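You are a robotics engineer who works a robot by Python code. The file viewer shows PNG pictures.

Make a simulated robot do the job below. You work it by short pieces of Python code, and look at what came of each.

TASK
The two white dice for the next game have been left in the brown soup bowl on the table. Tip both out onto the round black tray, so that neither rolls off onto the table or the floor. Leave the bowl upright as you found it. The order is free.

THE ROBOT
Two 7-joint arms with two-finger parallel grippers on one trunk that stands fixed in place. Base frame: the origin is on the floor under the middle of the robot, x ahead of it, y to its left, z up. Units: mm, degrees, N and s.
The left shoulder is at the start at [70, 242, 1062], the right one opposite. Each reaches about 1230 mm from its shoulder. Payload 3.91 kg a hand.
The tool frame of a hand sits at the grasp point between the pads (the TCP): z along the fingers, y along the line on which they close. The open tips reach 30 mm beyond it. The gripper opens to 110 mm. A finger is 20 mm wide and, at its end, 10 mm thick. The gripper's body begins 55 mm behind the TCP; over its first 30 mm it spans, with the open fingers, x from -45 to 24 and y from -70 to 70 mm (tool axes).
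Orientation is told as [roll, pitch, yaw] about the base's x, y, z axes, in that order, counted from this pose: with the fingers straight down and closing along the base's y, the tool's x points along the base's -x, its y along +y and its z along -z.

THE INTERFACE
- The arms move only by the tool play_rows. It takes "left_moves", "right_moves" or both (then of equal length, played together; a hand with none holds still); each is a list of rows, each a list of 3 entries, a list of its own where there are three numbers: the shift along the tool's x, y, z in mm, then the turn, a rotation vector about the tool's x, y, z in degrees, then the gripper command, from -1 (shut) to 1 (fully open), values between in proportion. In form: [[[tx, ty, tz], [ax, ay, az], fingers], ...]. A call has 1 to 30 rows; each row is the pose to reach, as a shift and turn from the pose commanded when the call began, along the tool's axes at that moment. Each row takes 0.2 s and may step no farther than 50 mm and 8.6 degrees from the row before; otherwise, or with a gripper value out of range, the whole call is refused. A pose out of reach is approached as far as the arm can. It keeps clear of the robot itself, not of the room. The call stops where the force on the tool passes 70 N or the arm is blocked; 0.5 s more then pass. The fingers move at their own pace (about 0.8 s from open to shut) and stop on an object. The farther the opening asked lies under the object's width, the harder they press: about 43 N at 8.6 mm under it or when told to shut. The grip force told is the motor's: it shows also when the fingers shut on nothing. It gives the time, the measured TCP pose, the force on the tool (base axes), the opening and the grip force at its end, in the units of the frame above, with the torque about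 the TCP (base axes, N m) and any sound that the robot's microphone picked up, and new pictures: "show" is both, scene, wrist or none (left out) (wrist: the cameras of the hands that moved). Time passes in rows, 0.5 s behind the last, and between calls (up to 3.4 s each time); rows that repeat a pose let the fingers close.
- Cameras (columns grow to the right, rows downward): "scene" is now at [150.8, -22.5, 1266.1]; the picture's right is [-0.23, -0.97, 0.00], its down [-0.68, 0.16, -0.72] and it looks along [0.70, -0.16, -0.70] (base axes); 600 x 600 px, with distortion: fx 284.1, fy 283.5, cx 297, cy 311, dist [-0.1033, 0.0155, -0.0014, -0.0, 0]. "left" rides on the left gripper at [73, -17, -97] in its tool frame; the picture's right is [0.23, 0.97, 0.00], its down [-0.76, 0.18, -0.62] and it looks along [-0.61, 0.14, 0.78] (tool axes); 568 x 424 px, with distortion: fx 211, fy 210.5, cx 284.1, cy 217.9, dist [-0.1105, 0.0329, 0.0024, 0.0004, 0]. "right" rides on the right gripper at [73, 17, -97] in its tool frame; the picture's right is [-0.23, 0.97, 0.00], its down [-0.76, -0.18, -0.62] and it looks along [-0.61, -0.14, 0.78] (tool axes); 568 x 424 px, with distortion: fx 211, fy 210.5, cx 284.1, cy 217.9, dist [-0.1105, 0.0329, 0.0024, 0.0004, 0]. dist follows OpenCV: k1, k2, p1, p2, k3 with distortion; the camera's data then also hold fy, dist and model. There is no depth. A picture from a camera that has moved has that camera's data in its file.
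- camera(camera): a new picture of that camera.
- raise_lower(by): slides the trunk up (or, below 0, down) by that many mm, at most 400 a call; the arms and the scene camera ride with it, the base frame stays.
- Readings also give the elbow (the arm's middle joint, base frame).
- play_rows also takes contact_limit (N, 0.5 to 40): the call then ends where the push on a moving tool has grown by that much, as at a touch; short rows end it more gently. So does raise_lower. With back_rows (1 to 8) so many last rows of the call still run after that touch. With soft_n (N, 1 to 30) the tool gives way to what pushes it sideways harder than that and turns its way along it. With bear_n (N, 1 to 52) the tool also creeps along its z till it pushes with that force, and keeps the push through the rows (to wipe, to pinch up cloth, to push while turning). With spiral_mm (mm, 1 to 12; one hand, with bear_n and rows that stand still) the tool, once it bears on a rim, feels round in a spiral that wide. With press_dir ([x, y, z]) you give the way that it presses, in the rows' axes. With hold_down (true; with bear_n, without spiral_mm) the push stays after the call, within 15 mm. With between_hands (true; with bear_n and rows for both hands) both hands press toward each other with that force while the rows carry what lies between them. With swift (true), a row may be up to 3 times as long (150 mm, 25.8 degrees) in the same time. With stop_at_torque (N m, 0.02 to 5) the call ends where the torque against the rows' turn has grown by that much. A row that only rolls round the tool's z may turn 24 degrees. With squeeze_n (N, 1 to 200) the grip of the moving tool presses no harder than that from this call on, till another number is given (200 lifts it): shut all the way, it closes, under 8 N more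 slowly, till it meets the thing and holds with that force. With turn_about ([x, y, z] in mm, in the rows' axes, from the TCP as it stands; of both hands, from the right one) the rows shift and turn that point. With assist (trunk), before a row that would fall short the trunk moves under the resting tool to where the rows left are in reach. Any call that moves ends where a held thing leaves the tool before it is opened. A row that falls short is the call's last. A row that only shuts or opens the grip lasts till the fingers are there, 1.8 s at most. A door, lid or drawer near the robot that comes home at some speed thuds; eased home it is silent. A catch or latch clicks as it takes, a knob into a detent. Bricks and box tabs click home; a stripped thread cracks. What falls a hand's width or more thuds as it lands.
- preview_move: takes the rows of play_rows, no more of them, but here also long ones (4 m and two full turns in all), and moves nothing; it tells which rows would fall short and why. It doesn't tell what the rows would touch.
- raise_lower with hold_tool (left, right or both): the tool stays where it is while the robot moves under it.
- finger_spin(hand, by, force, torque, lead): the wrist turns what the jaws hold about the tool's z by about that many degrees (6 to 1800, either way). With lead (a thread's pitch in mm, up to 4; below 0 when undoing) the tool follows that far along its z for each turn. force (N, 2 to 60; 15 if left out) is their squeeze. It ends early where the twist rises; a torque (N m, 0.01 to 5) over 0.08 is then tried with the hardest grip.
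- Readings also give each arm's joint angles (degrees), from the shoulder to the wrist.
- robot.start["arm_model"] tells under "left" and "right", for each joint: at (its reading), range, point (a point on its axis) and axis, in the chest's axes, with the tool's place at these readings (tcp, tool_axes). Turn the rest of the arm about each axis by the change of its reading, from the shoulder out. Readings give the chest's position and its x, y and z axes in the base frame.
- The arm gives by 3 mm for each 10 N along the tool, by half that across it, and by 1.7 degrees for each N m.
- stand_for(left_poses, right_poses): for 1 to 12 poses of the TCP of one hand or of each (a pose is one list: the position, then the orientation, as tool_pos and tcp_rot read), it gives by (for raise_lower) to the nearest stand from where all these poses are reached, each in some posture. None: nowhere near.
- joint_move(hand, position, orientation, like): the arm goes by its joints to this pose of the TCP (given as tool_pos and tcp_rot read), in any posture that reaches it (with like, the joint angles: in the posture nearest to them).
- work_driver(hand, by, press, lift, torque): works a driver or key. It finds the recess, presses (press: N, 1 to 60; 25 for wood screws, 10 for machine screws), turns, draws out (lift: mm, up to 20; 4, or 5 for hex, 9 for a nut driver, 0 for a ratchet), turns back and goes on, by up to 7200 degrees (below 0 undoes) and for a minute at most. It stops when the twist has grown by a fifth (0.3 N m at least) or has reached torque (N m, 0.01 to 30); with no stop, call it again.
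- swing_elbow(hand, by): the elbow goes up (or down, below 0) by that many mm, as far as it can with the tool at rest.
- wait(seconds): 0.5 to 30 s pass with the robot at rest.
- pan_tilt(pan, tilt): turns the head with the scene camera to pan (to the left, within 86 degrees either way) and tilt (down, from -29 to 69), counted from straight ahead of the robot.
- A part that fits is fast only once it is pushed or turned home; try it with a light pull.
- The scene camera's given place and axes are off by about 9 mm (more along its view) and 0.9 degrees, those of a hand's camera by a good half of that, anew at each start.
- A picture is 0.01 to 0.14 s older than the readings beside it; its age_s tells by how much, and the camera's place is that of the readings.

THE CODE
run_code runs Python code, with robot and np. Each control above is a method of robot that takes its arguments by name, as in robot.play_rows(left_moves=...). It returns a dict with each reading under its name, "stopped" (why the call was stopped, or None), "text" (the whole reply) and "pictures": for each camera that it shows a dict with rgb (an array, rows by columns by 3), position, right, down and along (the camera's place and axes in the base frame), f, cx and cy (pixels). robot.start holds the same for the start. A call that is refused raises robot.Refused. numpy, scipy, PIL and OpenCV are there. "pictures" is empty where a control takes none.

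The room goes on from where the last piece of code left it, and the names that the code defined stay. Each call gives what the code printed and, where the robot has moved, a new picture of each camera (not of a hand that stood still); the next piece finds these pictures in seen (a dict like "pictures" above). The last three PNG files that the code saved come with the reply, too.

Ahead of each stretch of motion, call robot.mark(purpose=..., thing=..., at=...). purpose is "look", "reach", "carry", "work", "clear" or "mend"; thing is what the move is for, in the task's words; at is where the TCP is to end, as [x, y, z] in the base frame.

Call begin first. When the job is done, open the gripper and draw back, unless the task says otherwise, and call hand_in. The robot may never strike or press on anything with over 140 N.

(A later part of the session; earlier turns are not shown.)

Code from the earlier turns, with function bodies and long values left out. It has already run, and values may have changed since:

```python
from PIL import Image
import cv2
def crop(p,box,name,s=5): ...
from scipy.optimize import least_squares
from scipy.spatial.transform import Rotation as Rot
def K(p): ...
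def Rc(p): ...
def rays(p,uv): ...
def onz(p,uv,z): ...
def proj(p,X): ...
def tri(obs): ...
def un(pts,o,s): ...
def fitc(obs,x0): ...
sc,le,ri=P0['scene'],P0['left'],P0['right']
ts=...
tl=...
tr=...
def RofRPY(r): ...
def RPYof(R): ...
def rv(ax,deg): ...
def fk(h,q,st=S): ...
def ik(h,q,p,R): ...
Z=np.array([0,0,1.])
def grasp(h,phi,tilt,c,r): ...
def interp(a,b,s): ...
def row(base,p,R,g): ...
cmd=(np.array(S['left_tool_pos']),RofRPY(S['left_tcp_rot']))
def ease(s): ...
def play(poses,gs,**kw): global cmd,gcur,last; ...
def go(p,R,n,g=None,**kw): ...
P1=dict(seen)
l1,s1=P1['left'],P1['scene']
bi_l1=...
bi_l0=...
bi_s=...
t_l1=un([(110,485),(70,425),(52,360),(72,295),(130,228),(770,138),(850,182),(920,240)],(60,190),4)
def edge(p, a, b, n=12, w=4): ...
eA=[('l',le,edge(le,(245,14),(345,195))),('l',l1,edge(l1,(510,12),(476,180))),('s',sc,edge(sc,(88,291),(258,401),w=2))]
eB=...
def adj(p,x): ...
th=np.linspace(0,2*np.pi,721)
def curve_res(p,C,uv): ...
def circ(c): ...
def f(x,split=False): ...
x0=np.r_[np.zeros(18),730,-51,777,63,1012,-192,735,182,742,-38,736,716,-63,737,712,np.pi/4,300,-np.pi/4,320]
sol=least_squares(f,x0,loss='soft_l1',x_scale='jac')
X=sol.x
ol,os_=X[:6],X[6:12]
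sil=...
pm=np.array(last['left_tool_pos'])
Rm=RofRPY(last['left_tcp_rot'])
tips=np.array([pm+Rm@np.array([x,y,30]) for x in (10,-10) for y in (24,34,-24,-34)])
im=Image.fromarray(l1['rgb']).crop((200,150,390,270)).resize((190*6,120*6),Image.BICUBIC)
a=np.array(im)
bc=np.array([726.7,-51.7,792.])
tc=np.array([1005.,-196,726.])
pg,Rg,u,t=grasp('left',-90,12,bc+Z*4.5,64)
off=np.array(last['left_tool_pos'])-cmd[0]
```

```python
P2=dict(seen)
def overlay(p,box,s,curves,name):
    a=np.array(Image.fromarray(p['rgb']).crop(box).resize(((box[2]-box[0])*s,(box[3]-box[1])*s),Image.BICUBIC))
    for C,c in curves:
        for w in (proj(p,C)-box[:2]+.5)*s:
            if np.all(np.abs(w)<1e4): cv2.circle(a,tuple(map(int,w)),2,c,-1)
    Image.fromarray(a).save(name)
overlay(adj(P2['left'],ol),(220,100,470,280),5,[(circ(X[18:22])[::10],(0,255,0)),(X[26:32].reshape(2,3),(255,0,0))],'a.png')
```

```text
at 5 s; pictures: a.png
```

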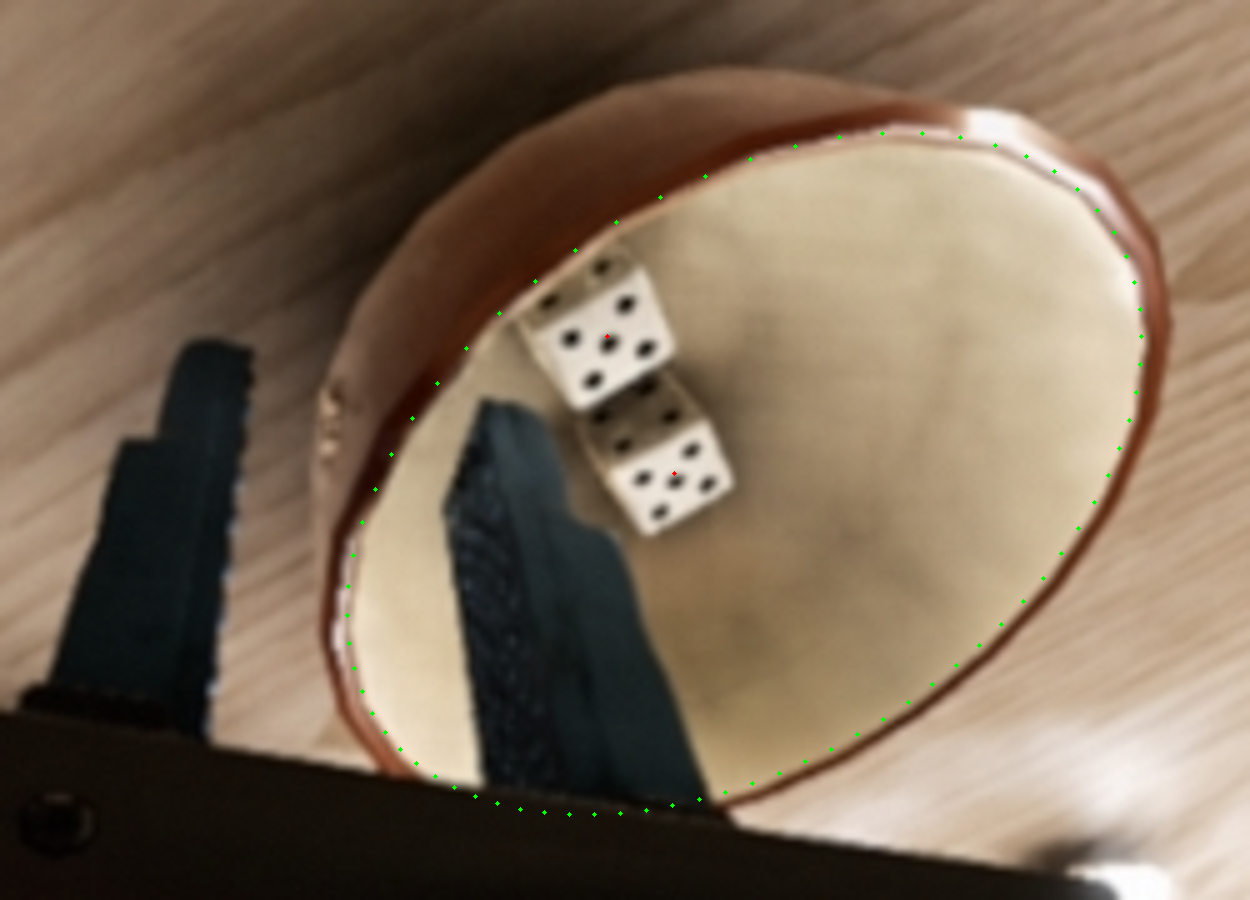

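```python
grasp_cmd=cmd; grasp_meas=(np.array(last['left_tool_pos']),RofRPY(last['left_tcp_rot']))
r=play([cmd]*3,[-0.65,-0.85,-1])
```

```text
t: 6.3
left_tool_pos: [726.6, -115.6, 795.7]
left_tcp_rot: [12.0, 0.0, -0.2]
left_wrist_force: [-0.2, 0.8, 0.1]
left_mean force: [-0.19, 0.3, 0.56]
left_torque: [-0.09, 0.06, 0.02]
left_width: 6.7
left_finger_force: 42.2
left_joint angles: [90.0, 13.4, -97.6, 94.7, 87.0, -94.0, 81.4]
left_elbow: [605.5, 330.4, 1054.6]
left joints allow a turn about the tool's z of: [250.0, -90.0]
trunk travel left (down, up): [-507.0, 433.0]
chest position: [10.4, -3.5, 1062.4]
chest axes: [[0.9999, 0.0001, -0.0101], [0.0, 1.0, 0.0038], [0.0101, -0.0038, 0.9999]]
head pan, tilt: [-13.1, 43.7]
aim [ 727.5 -117.2  795.2] [12.  0.  0.]
at 6 s; pictures: scene, left
```

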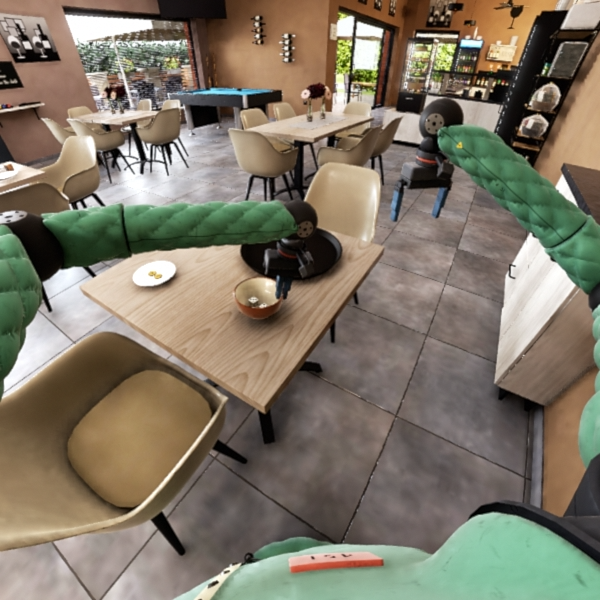

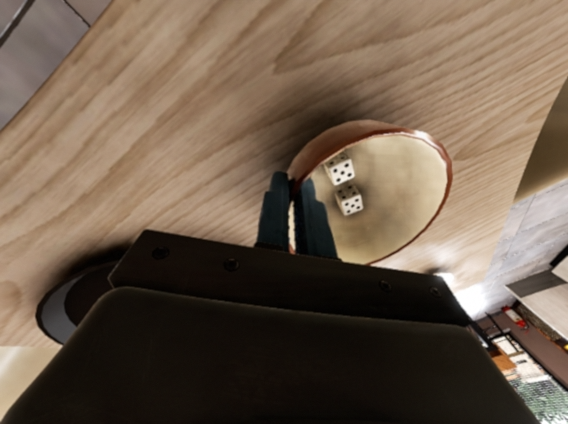

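```python
P3=dict(seen)
overlay(adj(P3['left'],ol),(220,100,470,280),5,[(circ(X[18:22])[::10],(0,255,0)),(X[26:32].reshape(2,3),(255,0,0))],'a.png')
overlay(adj(P3['scene'],os_),(220,250,320,335),9,[(circ(X[18:22])[::10],(0,255,0))],'b.png')
```

```text
at 6 s; pictures: a.png, b.png
```

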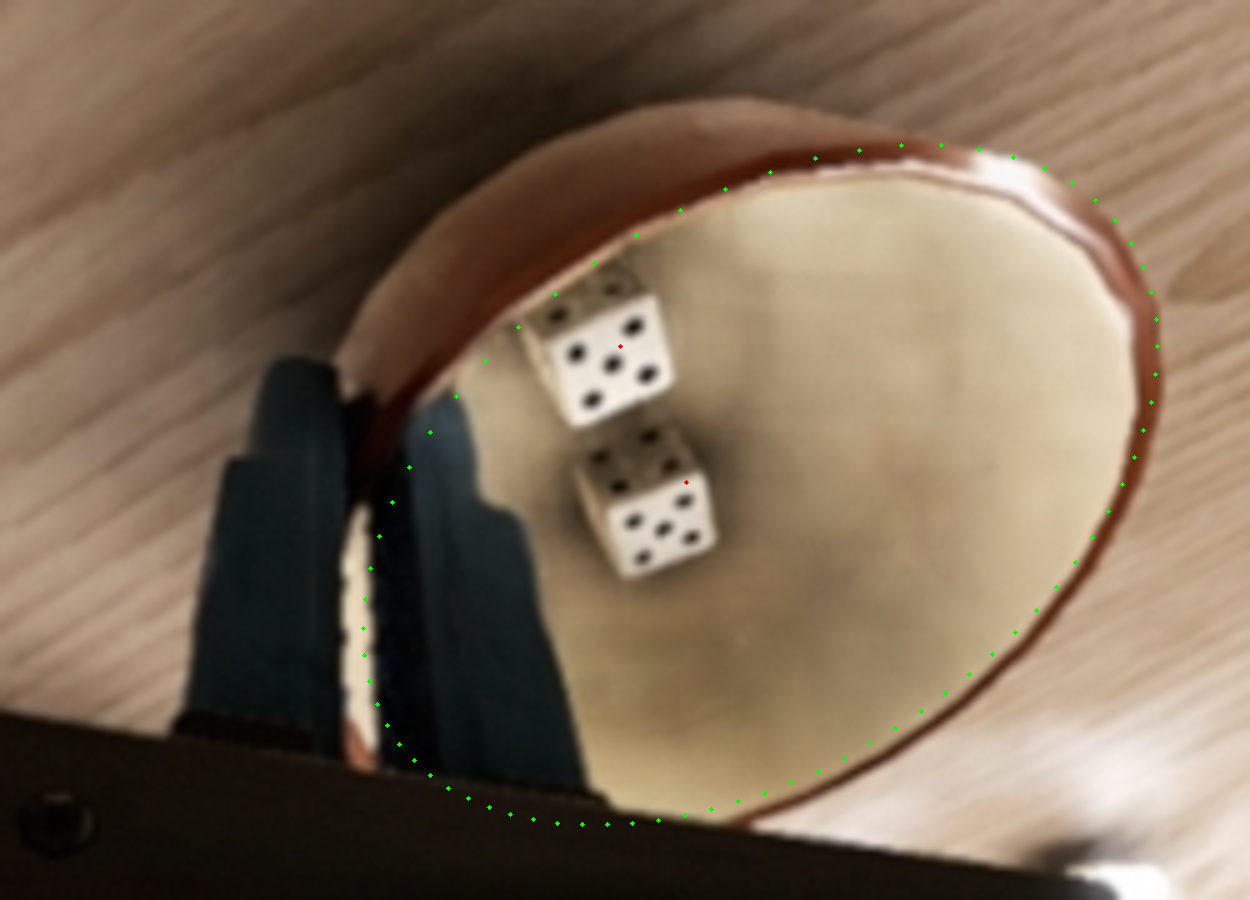

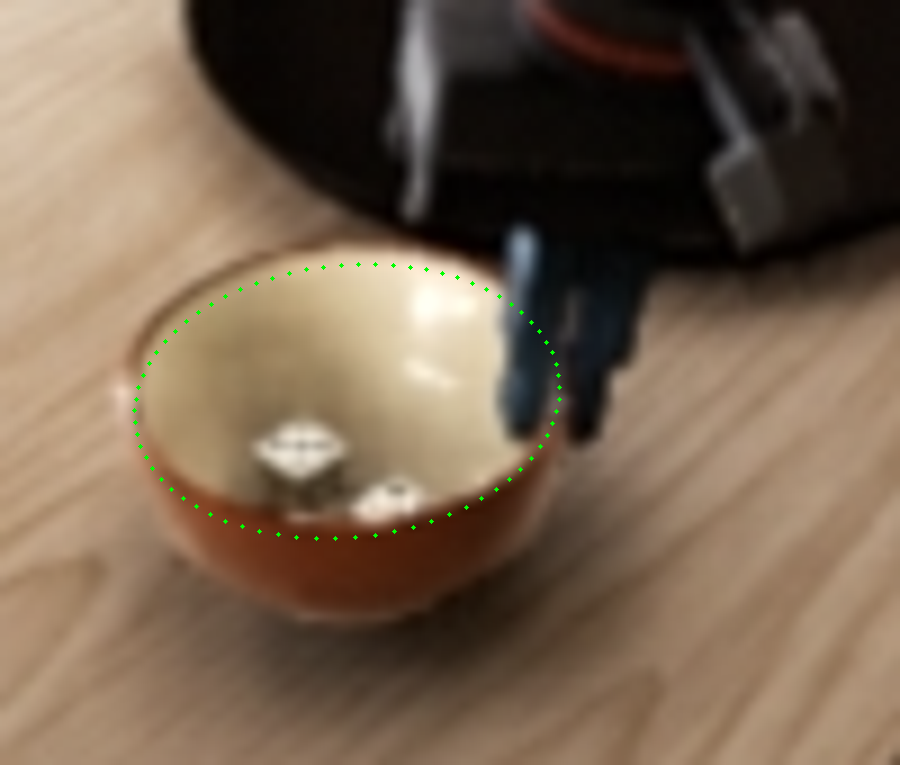

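```python
from scipy.interpolate import PchipInterpolator
def fitrim(p,uv,x0):
    def C(x): return x[:3]+circ([0,0,0,61.3])@Rot.from_rotvec(np.radians([x[3],x[4],0])).as_matrix().T
    s=least_squares(lambda x:curve_res(p,C(x),uv),x0);return s.x.round(1),np.std(s.fun).round(2)
uv3=un([(460,368),(540,302),(630,245),(720,205),(810,186),(910,180),(1000,200),(1080,250),(1131,320),(1136,410),(1118,490),(1080,565),(1020,645),(940,715),(840,775),(740,815)],(220,100),5)
print(fitrim(adj(P3['left'],ol),uv3,np.array([727,-52,791,0,0.])))
C0=np.array([731.5,-52.5,792.])
prof=[(65,0),(63,-12),(61,-22),(59,-32),(54,-42),(47,-52),(40,-62),(35,-70),(0,-70)]
BP=np.vstack([circ([0,0,z,r_])[::20] for r_,z in prof])
def bpose(C,a): Q=rv(t,-a); return C+Q@(grasp_cmd[0]-C0),Q@grasp_cmd[1]
def clear(C,a):
    B=C+BP@rv(t,-a).T;d=np.hypot(B[:,0]-tc[0],B[:,1]-tc[1])
    h=np.where(d<150,726,np.where(d<190,747,722));return (B[:,2]-h).min()
def path(keys):
    k=np.array(keys,float);F=PchipInterpolator(k[:,0],k[:,1:]);return F(np.arange(1,k[-1,0]+1))
carry=path([(0,*C0,0),(1,*(C0+Z*5),0),(4,738,-56,838,0),(7,795,-92,860,4),(11,905,-162,855,20),(14,968,-202,832,36),(17,985,-212,815,50)])
pour=path([(0,985,-212,815,50),(6,985,-212,808,75),(14,985,-210,806,100),(20,985,-205,806,118)])
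prev=cmd
for w in np.vstack([carry,pour]):
    p=bpose(w[:3],w[3]);print(w.round(),round(clear(w[:3],w[3])),np.linalg.norm(p[0]-prev[0]).round(),'wrist',(p[0]-190*p[1][:,2]).round());prev=p
print(robot.preview_move(left_moves=[row(cmd,*bpose(w[:3],w[3]),-1) for w in np.vstack([carry,pour[1::2]])])['text'])
```

```text
(array([731.3, -54.4, 791. ,   2.8,   0.5]), np.float64(0.29))
[732. -52. 797.   0.] 5 5.0 wrist [ 728. -157.  986.]
[732. -53. 809.   0.] 17 12.0 wrist [ 728. -157.  998.]
[735. -54. 825.   0.] 33 16.0 wrist [ 731. -158. 1014.]
[738. -56. 838.   0.] 46 14.0 wrist [ 734. -160. 1027.]
[750. -63. 848.   1.] 56 17.0 wrist [ 746. -165. 1038.]
[771. -77. 856.   2.] 63 27.0 wrist [ 767. -174. 1049.]
[795. -92. 860.   4.] 62 29.0 wrist [ 791. -183. 1056.]
[ 820. -108.  860.    7.] 40 30.0 wrist [ 816. -189. 1060.]
[ 849. -127.  859.   11.] 36 34.0 wrist [ 845. -194. 1064.]
[ 879. -145.  857.   15.] 34 34.0 wrist [ 875. -196. 1067.]
[ 905. -162.  855.   20.] 51 30.0 wrist [ 901. -195. 1068.]
[ 930. -178.  849.   25.] 45 28.0 wrist [ 926. -192. 1065.]
[ 953. -193.  840.   31.] 36 26.0 wrist [ 949. -186. 1056.]
[ 968. -202.  832.   36.] 29 17.0 wrist [ 964. -175. 1046.]
[ 976. -207.  826.   41.] 24 9.0 wrist [ 972. -162. 1037.]
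[ 983. -211.  820.   46.] 20 7.0 wrist [ 979. -149. 1027.]
[ 985. -212.  815.   50.] 17 4.0 wrist [ 981. -134. 1016.]
[ 985. -212.  813.   55.] 18 4.0 wrist [ 981. -118. 1008.]
[ 985. -212.  812.   59.] 18 4.0 wrist [ 981. -104.  999.]
[ 985. -212.  811.   63.] 18 4.0 wrist [981. -90. 989.]
[ 985. -212.  809.   67.] 17 4.0 wrist [981. -78. 978.]
[ 985. -212.  809.   71.] 16 4.0 wrist [981. -66. 968.]
[ 985. -212.  808.   75.] 17 4.0 wrist [981. -56. 958.]
[ 985. -212.  808.   78.] 17 4.0 wrist [981. -47. 947.]
[ 985. -212.  807.   82.] 17 4.0 wrist [981. -40. 937.]
[ 985. -212.  807.   85.] 16 4.0 wrist [981. -32. 927.]
[ 985. -211.  807.   88.] 16 4.0 wrist [981. -26. 917.]
[ 985. -211.  806.   91.] 15 4.0 wrist [981. -20. 907.]
[ 985. -211.  806.   94.] 15 4.0 wrist [981. -15. 897.]
[ 985. -210.  806.   97.] 16 4.0 wrist [981. -10. 886.]
[ 985. -210.  806.  100.] 16 4.0 wrist [981.  -6. 876.]
[ 985. -210.  806.  103.] 17 4.0 wrist [981.  -2. 865.]
[ 985. -209.  806.  106.] 18 4.0 wrist [981.   2. 854.]
[ 985. -208.  806.  109.] 19 4.0 wrist [981.   5. 843.]
[ 985. -207.  806.  112.] 20 4.0 wrist [981.   7. 831.]
[ 985. -206.  806.  115.] 21 4.0 wrist [981.   9. 820.]
[ 985. -205.  806.  118.] 23 4.0 wrist [981.  11. 809.]
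every row is in reach
at 6 s; pictures: scene
```

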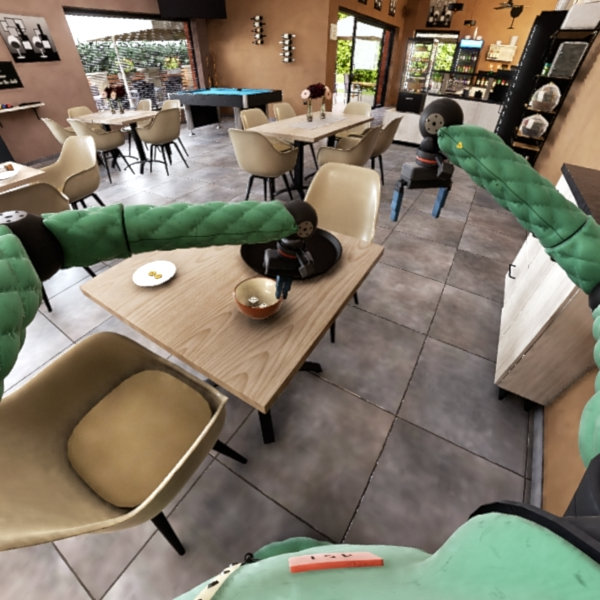

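```python
robot.mark(purpose='carry',thing='brown soup bowl with the two white dice',at=[float(x) for x in bpose(carry[-1,:3],50)[0]])
r=play([bpose(w[:3],w[3]) for w in carry[:4]],[-1]*4)
```

```text
t: 8.1
left_tool_pos: [733.6, -118.4, 842.8]
left_tcp_rot: [11.8, 0.0, -0.2]
left_wrist_force: [0.4, -0.5, -0.2]
left_torque: [-0.03, 0.01, 0.01]
left_width: 0.0
left_finger_force: 30.8
left_joint angles: [92.1, 13.3, -95.1, 94.0, 89.2, -96.5, 80.4]
left_elbow: [604.1, 332.6, 1076.0]
left joints allow a turn about the tool's z of: [250.0, -90.0]
trunk travel left (down, up): [-507.0, 433.0]
chest position: [10.3, -3.5, 1062.4]
chest axes: [[0.9999, 0.0, -0.01], [0.0, 1.0, 0.0039], [0.01, -0.0039, 0.9999]]
head pan, tilt: [-13.1, 43.7]
stopped in row 4 (left hand): the held thing left the tool; the commanded pose is now the measured one
aim [ 734.  -120.7  841.2] [12.  0.  0.]
at 8 s; pictures: scene, left
```

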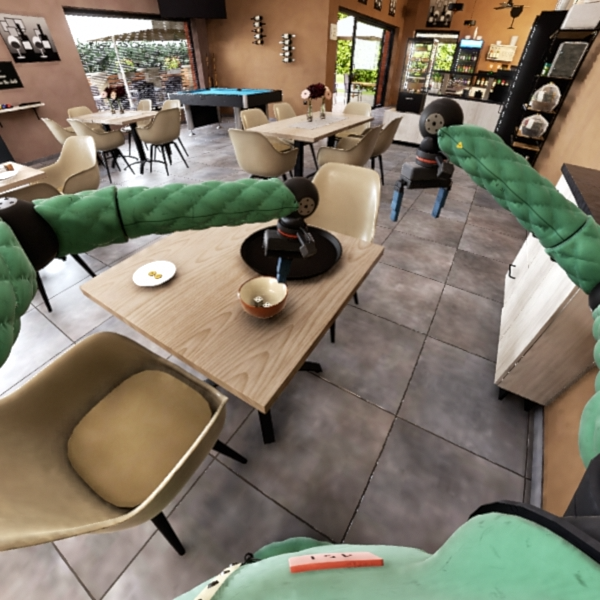

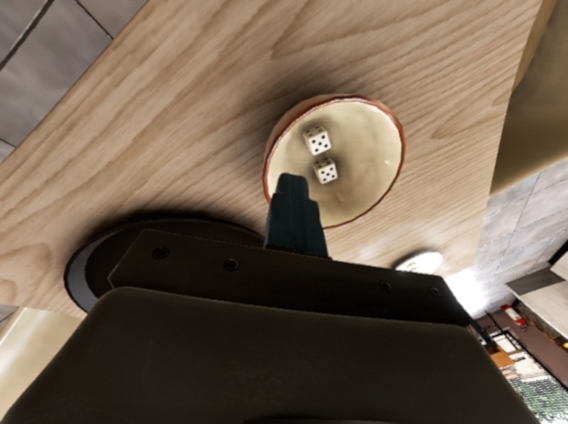

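```python
P4=dict(seen)
overlay(adj(P4['left'],ol),(250,80,420,240),6,[(circ(X[18:22])[::10],(0,255,0))],'a.png')
overlay(adj(P4['scene'],os_),(220,250,320,335),9,[(circ(X[18:22])[::10],(0,255,0))],'b.png')
r=robot.camera(camera='left');print(r['text'])
```

```text
taken
at 8 s; pictures: a.png, b.png
```

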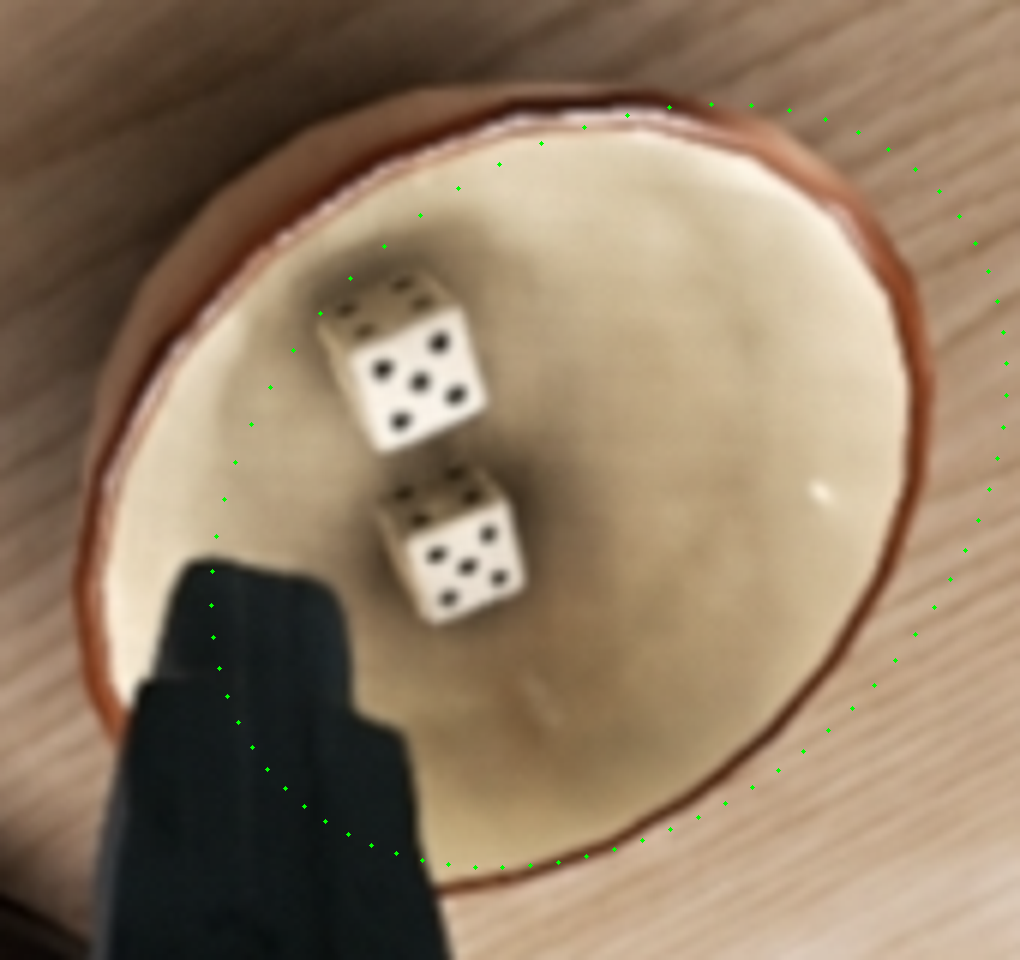

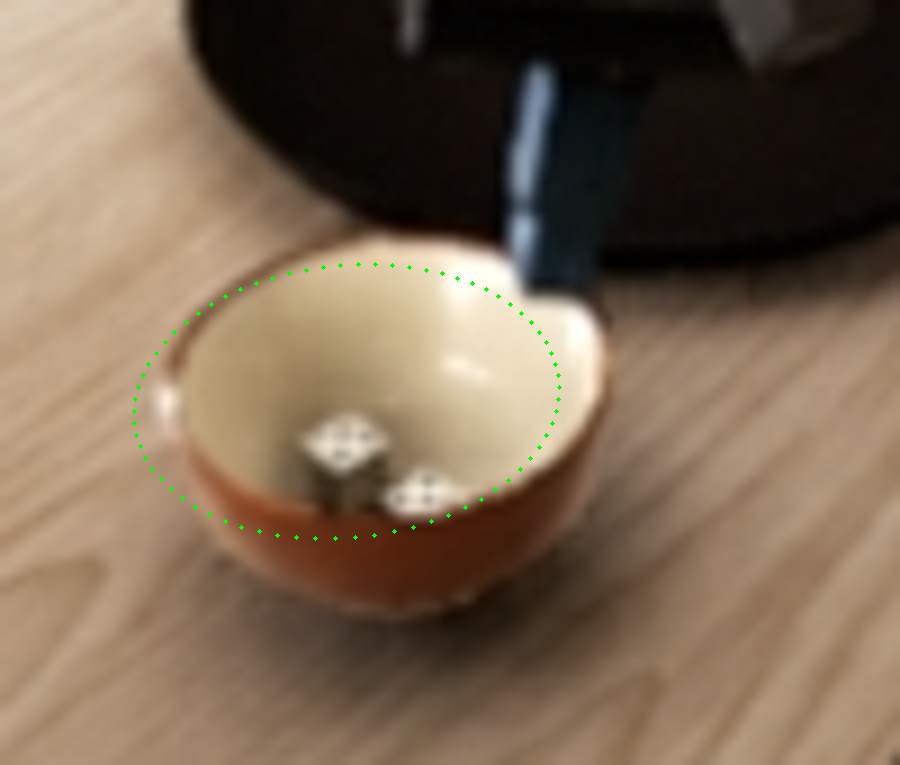

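```python
uv4=un([(108,580),(118,490),(185,360),(285,255),(400,178),(520,135),(640,131),(750,160),(830,215),(885,290),(910,380),(903,480),(872,580),(825,655),(765,730),(690,792),(600,842),(500,875),(114,670)],(250,80),6)
l4=adj(P4['left'],ol)
c4,e=fitrim(l4,uv4,np.array([727,-62,791,0,0.]));print(c4,e)
print('dice',onz(l4,un([(420,382),(467,566)],(250,80),6),750.6))
uv2=un([(356,570),(395,455),(470,355),(565,275),(660,210),(770,162),(890,142),(1000,157),(1085,205),(1135,275),(1145,360),(1125,460),(1080,550),(1010,635),(930,700),(830,762),(730,797)],(220,100),5)
l2=adj(P2['left'],ol);c2,e=fitrim(l2,uv2,np.array([727,-52,791,0,0.]));print(c2,e)
s2=un([(312,470),(322,390),(352,310),(420,215),(520,135),(620,85),(740,66),(850,80),(920,98)],(220,100),5)
for z in range(790,735,-5): print(z,np.linalg.norm(onz(l2,s2,z)[:,:2]-c2[:2],axis=1).round(1))
```

```text
[733.  -65.  789.2   0.    0.1] 0.27
dice [[719.74183723 -72.9407899  750.6       ]
 [751.10516401 -52.30499737 750.6       ]]
[727.8 -50.6 791.2   1.   -0.1] 0.4
790 [70.9 74.3 76.7 78.1 77.6 76.4 72.9 68.6 66.1]
785 [68.9 72.  74.3 75.5 75.1 74.  70.7 66.8 64.8]
780 [67.  69.9 71.9 73.  72.6 71.6 68.7 65.2 63.8]
775 [65.3 67.7 69.5 70.5 70.1 69.2 66.7 63.8 63.1]
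770 [63.8 65.7 67.2 68.  67.6 67.  64.8 62.7 62.7]
765 [62.4 63.8 64.9 65.5 65.1 64.7 63.1 61.8 62.6]
760 [61.2 61.9 62.7 63.  62.6 62.5 61.5 61.1 62.9]
755 [60.3 60.2 60.5 60.5 60.1 60.4 60.  60.7 63.4]
750 [59.5 58.6 58.4 58.  57.7 58.3 58.7 60.6 64.3]
745 [59.  57.2 56.3 55.5 55.2 56.3 57.6 60.8 65.5]
740 [58.7 55.9 54.3 53.1 52.8 54.3 56.7 61.2 67. ]
at 8 s; pictures: none, as the robot has not moved
```

```python
bc2=np.array([732.7,-65.2,791.5])
pg,Rg,u,t=grasp('left',-90,13,bc2-Z*12,62)
robot.mark(purpose='mend',thing='brown soup bowl',at=[float(x) for x in pg])
zt=Rg[:,2]
pts=[cmd[0]+[0,-4,0],cmd[0]+[-.3,-12,-3],pg-zt*54,pg-zt*42,pg-zt*26,pg-zt*12,pg-zt*3,pg]
r=play([(p,Rg) for p in pts],[-0.42]*8)
```

```text
t: 10.2
left_tool_pos: [733.5, -127.9, 779.8]
left_tcp_rot: [12.9, 0.0, -0.1]
left_wrist_force: [-0.2, 0.4, -0.4]
left_torque: [0.02, 0.0, 0.01]
left_width: 32.1
left_finger_force: 0.1
left_joint angles: [88.3, 11.6, -98.0, 92.1, 85.4, -94.2, 80.9]
left_elbow: [605.1, 315.6, 1044.9]
left joints allow a turn about the tool's z of: [250.0, -90.0]
trunk travel left (down, up): [-507.0, 433.0]
chest position: [11.2, -3.6, 1066.9]
chest axes: [[1.0, 0.0001, -0.0099], [0.0, 1.0, 0.004], [0.0099, -0.004, 0.9999]]
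head pan, tilt: [-13.1, 43.7]
aim [ 732.7 -127.2  779.5] [13.  0.  0.]
at 10 s; pictures: scene, left
```

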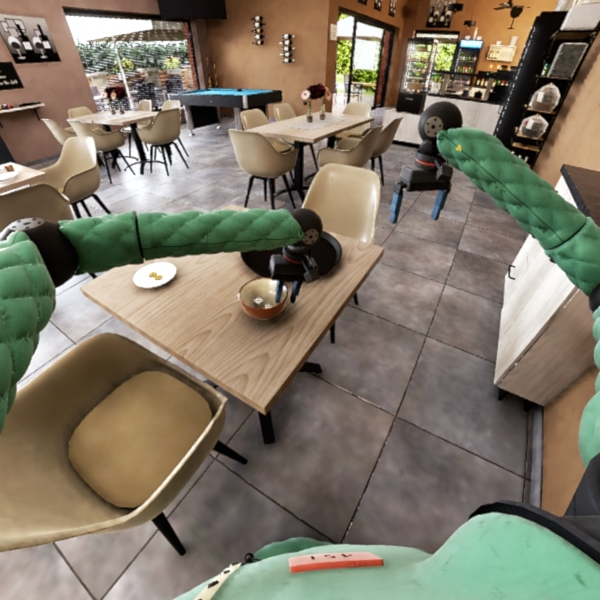

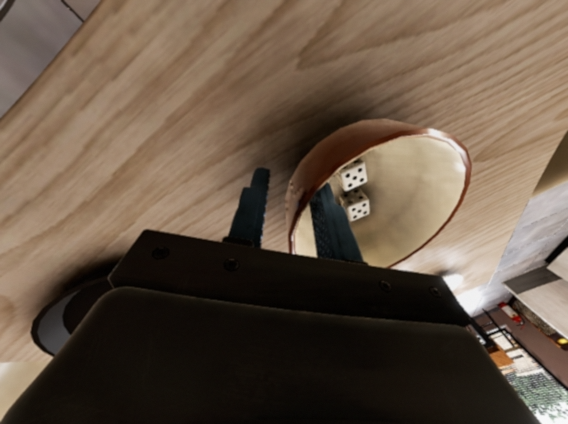

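```python
P5=dict(seen)
grasp_cmd=cmd
r=play([cmd]*3,[-0.8,-1,-1],squeeze_n=200,show='wrist')
overlay(adj(r['pictures']['left'],ol),(220,100,490,280),5,[(circ([733,-65,790,61.3])[::10],(0,255,0))],'a.png')
```

```text
t: 11.3
left_tool_pos: [733.9, -127.9, 780.2]
left_tcp_rot: [13.0, 0.1, 0.0]
left_wrist_force: [-1.8, -0.2, 3.1]
left_mean force: [-0.44, 0.06, 1.06]
left_torque: [0.0, 0.01, 0.01]
left_width: 6.2
left_finger_force: 43.4
left_joint angles: [88.3, 11.6, -98.0, 92.0, 85.5, -94.3, 80.8]
left_elbow: [605.1, 315.6, 1044.9]
left joints allow a turn about the tool's z of: [250.0, -90.0]
trunk travel left (down, up): [-513.0, 427.0]
chest position: [11.0, -3.5, 1067.0]
chest axes: [[1.0, 0.0, -0.0098], [0.0, 1.0, 0.004], [0.0098, -0.004, 0.9999]]
head pan, tilt: [-13.1, 43.7]
aim [ 732.7 -127.2  779.5] [13.  0.  0.]
at 11 s; pictures: scene, left, a.png
```

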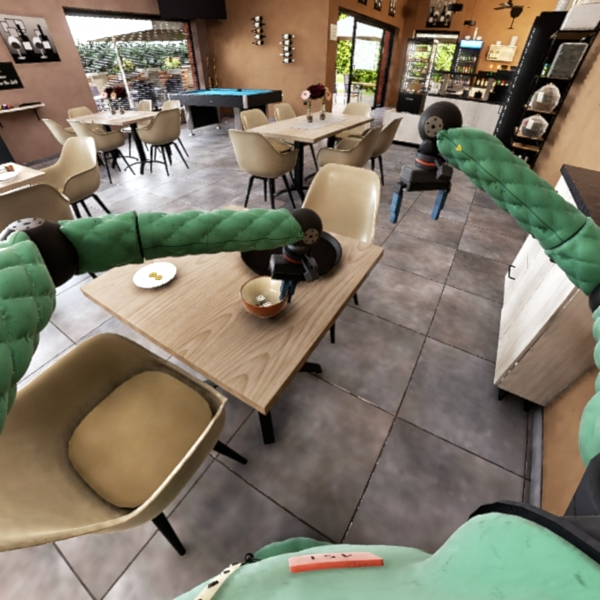

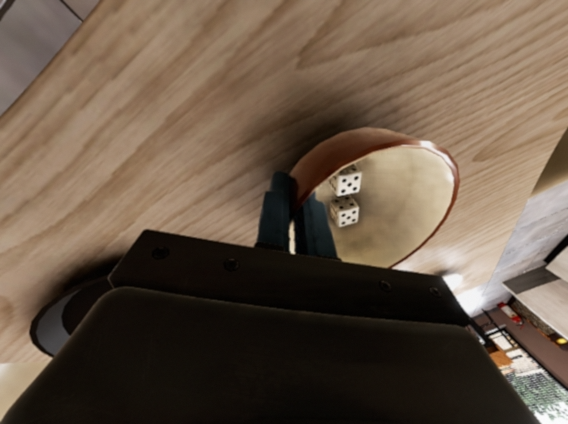

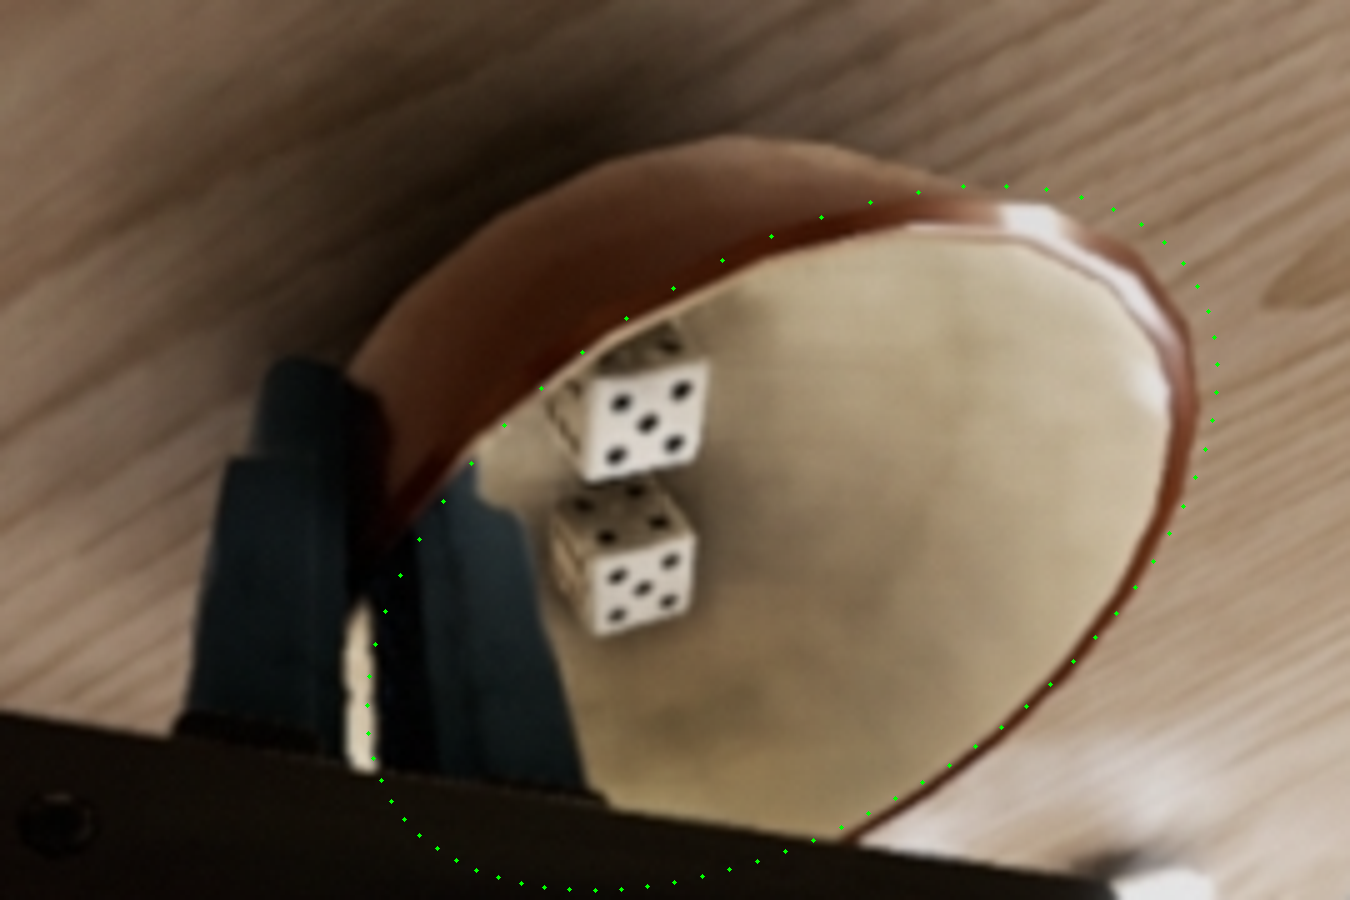

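```python
P6=dict(seen); la=r['pictures']['left']
lb=robot.camera(camera='left')['pictures']['left']
def rimpts(p,x0,w=6):
    # inner rim = step from pale inside to brown, sought round the predicted circle
    C=x0[:3]+circ([0,0,0,61.3])[::12]@Rot.from_rotvec(np.radians([x0[3],x0[4],0])).as_matrix().T
    return C
ims=[np.array(Image.fromarray(p['rgb']).crop((250,105,480,280)).resize((690,525),Image.BICUBIC)) for p in (P5['left'],la,P6['left'],lb)]
Image.fromarray(np.vstack([np.hstack(ims[:2]),np.hstack(ims[2:])])).save('a.png')
uv6=un([(480,445),(600,350),(680,308),(770,262),(900,236),(1020,242),(1110,285),(1160,350),(1170,420),(1155,500),(1120,580),(1065,655),(1000,725),(920,788),(845,835)],(220,100),5)
print(fitrim(adj(la,ol),uv6,np.array([733,-65,791,0,0.])))
```

```text
(array([738.6, -70. , 791.6,  -0.5,  -0.2]), np.float64(0.3))
at 11 s; pictures: a.png
```

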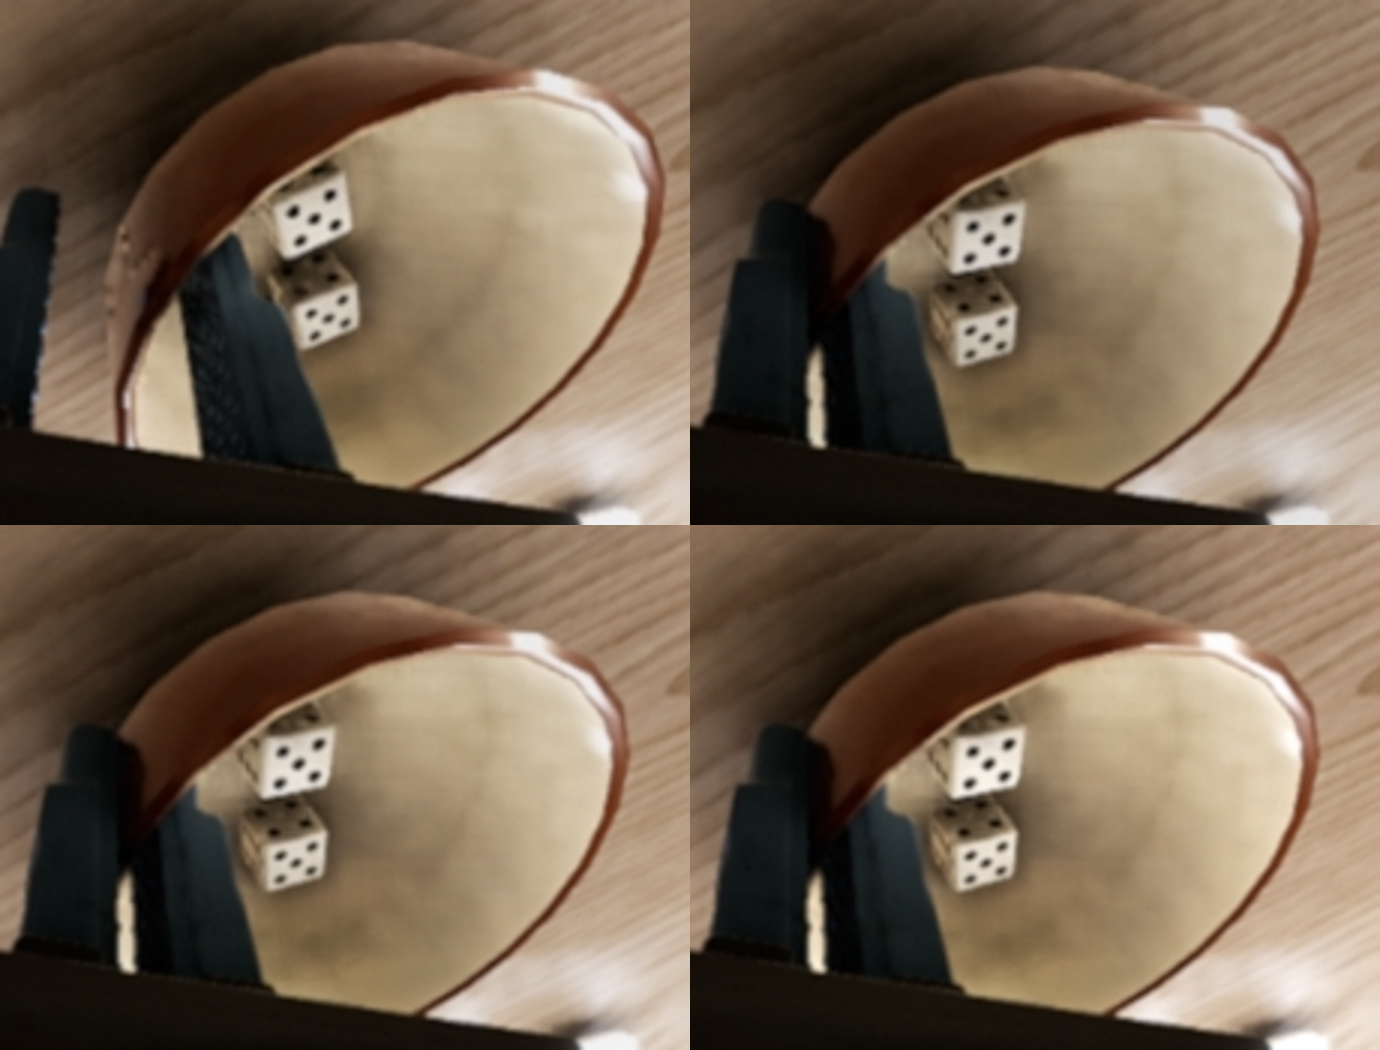

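```python
robot.mark(purpose='carry',thing='brown soup bowl with the two white dice',at=[float(x) for x in grasp_cmd[0]+Z*15])
r=play([(grasp_cmd[0]+Z*h,grasp_cmd[1]) for h in (2,5,9,13,15)],[-1]*5,show='wrist')
lc=r['pictures']['left'];ld=robot.camera(camera='left')['pictures']['left']
def cmp(ps,name='a.png'):
    ims=[np.array(Image.fromarray(p['rgb']).crop((250,105,480,280)).resize((690,525),Image.BICUBIC)) for p in ps]
    for a in ims:
        for w in (uv6-(250,105)+.5)*3: cv2.circle(a,tuple(map(int,w)),2,(0,255,0),-1)
    Image.fromarray(np.hstack(ims)).save(name)
cmp([lc,ld])
```

```text
t: 12.8
left_tool_pos: [732.8, -127.7, 795.8]
left_tcp_rot: [12.6, 0.1, -0.1]
left_wrist_force: [0.6, -0.7, -2.5]
left_torque: [-0.2, 0.01, 0.02]
left_width: 6.2
left_finger_force: 43.3
left_joint angles: [89.0, 11.8, -97.1, 92.5, 86.1, -95.0, 80.9]
left_elbow: [607.4, 316.7, 1053.1]
left joints allow a turn about the tool's z of: [250.0, -90.0]
trunk travel left (down, up): [-513.0, 427.0]
chest position: [11.7, -3.6, 1067.0]
chest axes: [[0.9999, 0.0, -0.0104], [0.0, 1.0, 0.004], [0.0104, -0.004, 0.9999]]
head pan, tilt: [-13.1, 43.7]
aim [ 732.7 -127.2  794.5] [13.  0.  0.]
at 13 s; pictures: scene, left, a.png
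```

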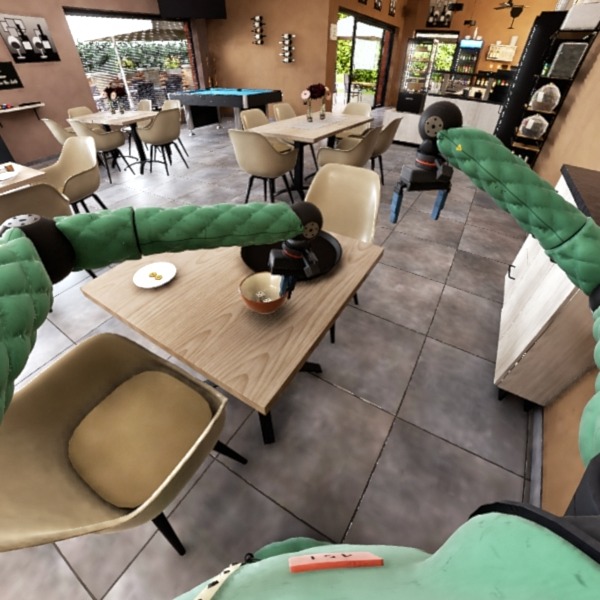

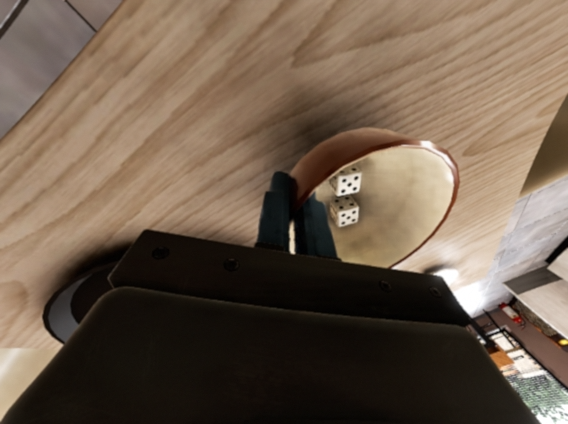

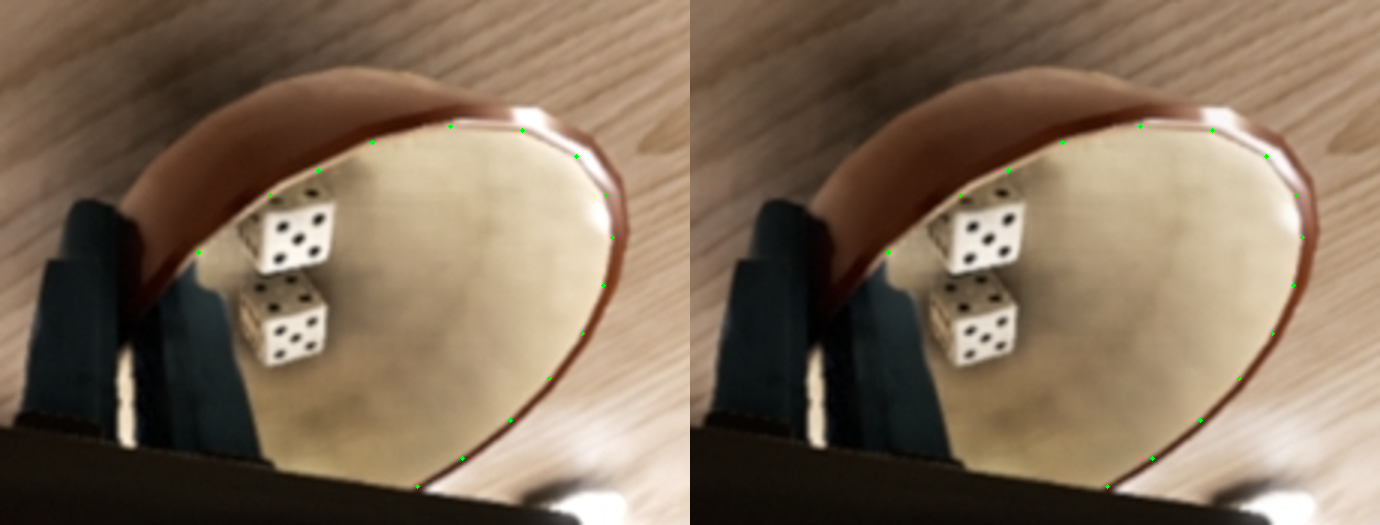

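```python
C0=np.array([737.5,-69.3,792.])
carry=path([(0,*(C0+Z*15),0),(1,738,-69.5,812,0),(3,748,-75,835,0),(6,795,-100,853,3),(11,905,-163,850,19),(14,966,-200,832,34),(17,988,-212,816,48)])
rows=[bpose(w[:3],w[3]) for w in carry]
print([round(clear(w[:3],w[3])) for w in carry])
pv=robot.preview_move(left_moves=[row(cmd,*bpose(w[:3],w[3]),-1) for w in np.vstack([carry,pour[1::2]])])['text'];print(pv)
if 'every row' in pv:
    robot.mark(purpose='carry',thing='brown soup bowl with the two white dice',at=[float(x) for x in rows[-1][0]])
    r=play(rows,[-1]*len(rows),show='wrist')
    cmp([lc,r['pictures']['left']])
```

```text
[20, 31, 43, 51, 57, 45, 35, 31, 29, 29, 46, 42, 35, 28, 24, 20, 17]
every row is in reach
t: 16.9
left_tool_pos: [982.6, -260.4, 852.4]
left_tcp_rot: [-34.8, 0.0, -0.1]
left_wrist_force: [0.1, 0.5, -2.1]
left_torque: [-0.06, 0.03, 0.01]
left_width: 6.2
left_finger_force: 42.8
left_joint angles: [80.5, -1.7, -74.2, 47.1, 96.5, -69.6, 43.0]
left_elbow: [604.2, 190.7, 990.0]
left joints allow a turn about the tool's z of: [210.0, -130.0]
trunk travel left (down, up): [-513.0, 427.0]
chest position: [12.6, -4.9, 1067.7]
chest axes: [[0.9999, 0.0001, -0.0112], [0.0, 1.0, 0.0048], [0.0112, -0.0048, 0.9999]]
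head pan, tilt: [-13.1, 43.7]
aim [ 983.2 -260.   850.7] [-35.   0.   0.]
at 17 s; pictures: scene, left, a.png
```

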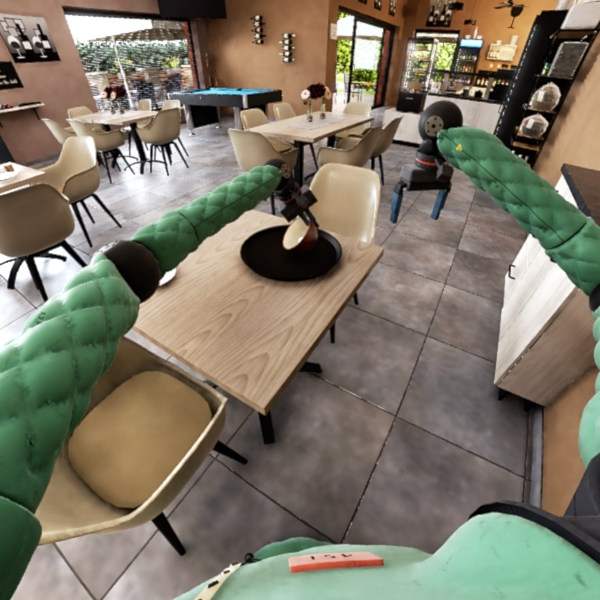

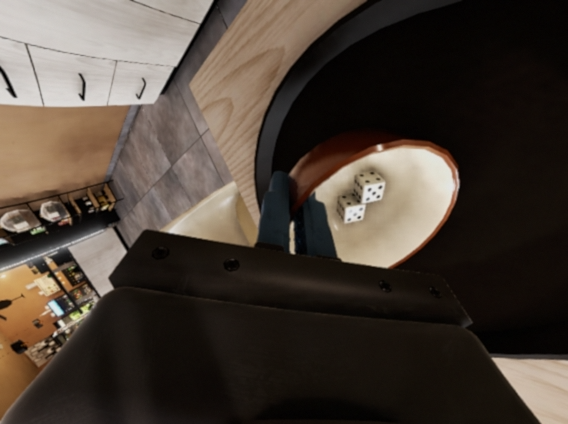

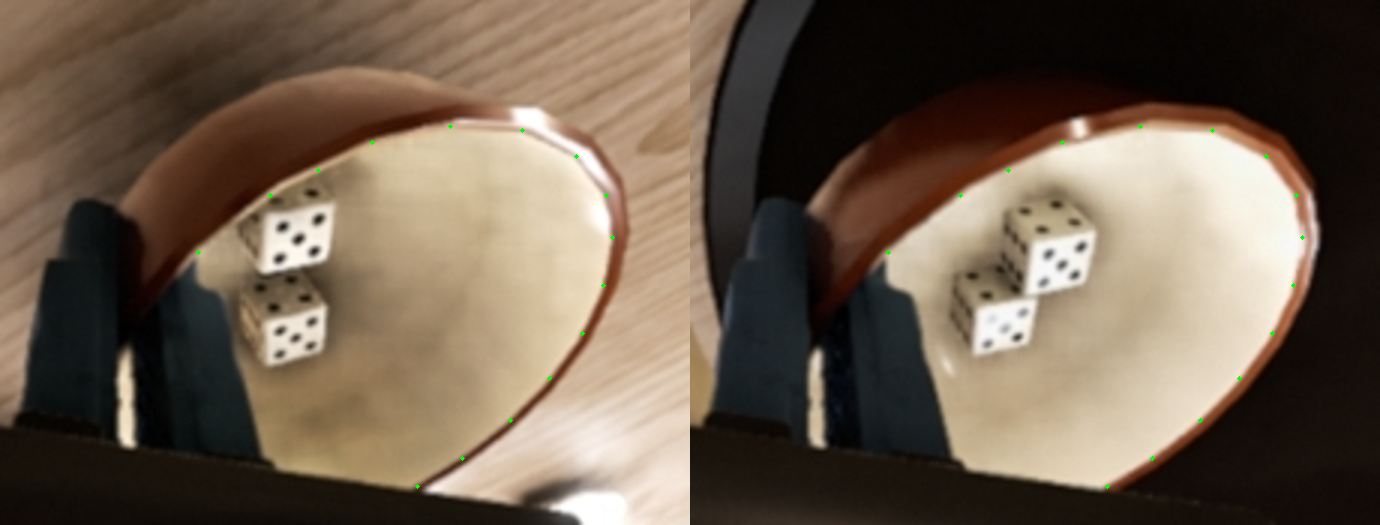

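```python
P7=dict(seen)
pour1=path([(0,988,-212,816,48),(6,991,-212,808,73),(15,993,-210,805,100)])
rows=[bpose(w[:3],w[3]) for w in pour1]
print([round(clear(w[:3],w[3])) for w in pour1])
robot.mark(purpose='work',thing='tip the two white dice onto the round black tray',at=[float(x) for x in rows[-1][0]])
r=play(rows,[-1]*len(rows),show='both')
overlay(adj(r['pictures']['scene'],os_),(170,180,370,310),5,[(circ(X[22:26])[::10],(0,255,0))],'a.png')
```

```text
[18, 18, 18, 17, 16, 16, 17, 17, 16, 15, 15, 14, 14, 15, 15]
t: 20.4
left_tool_pos: [987.3, -211.1, 866.1]
left_tcp_rot: [-87.1, 0.2, 0.3]
left_wrist_force: [0.2, 0.5, -2.6]
left_torque: [0.1, 0.01, 0.02]
left_width: 6.2
left_finger_force: 43.4
left_joint angles: [60.4, 2.7, -46.0, 53.9, 120.3, -56.7, 14.2]
left_elbow: [553.5, 240.6, 822.6]
left joints allow a turn about the tool's z of: [180.0, -170.0]
trunk travel left (down, up): [-513.0, 427.0]
chest position: [11.3, -4.5, 1066.2]
chest axes: [[0.9999, 0.0001, -0.011], [0.0, 1.0, 0.0041], [0.011, -0.0041, 0.9999]]
head pan, tilt: [-13.1, 43.7]
aim [ 988.2 -212.3  864.2] [-87.   0.   0.]
at 21 s; pictures: scene, left, a.png
```

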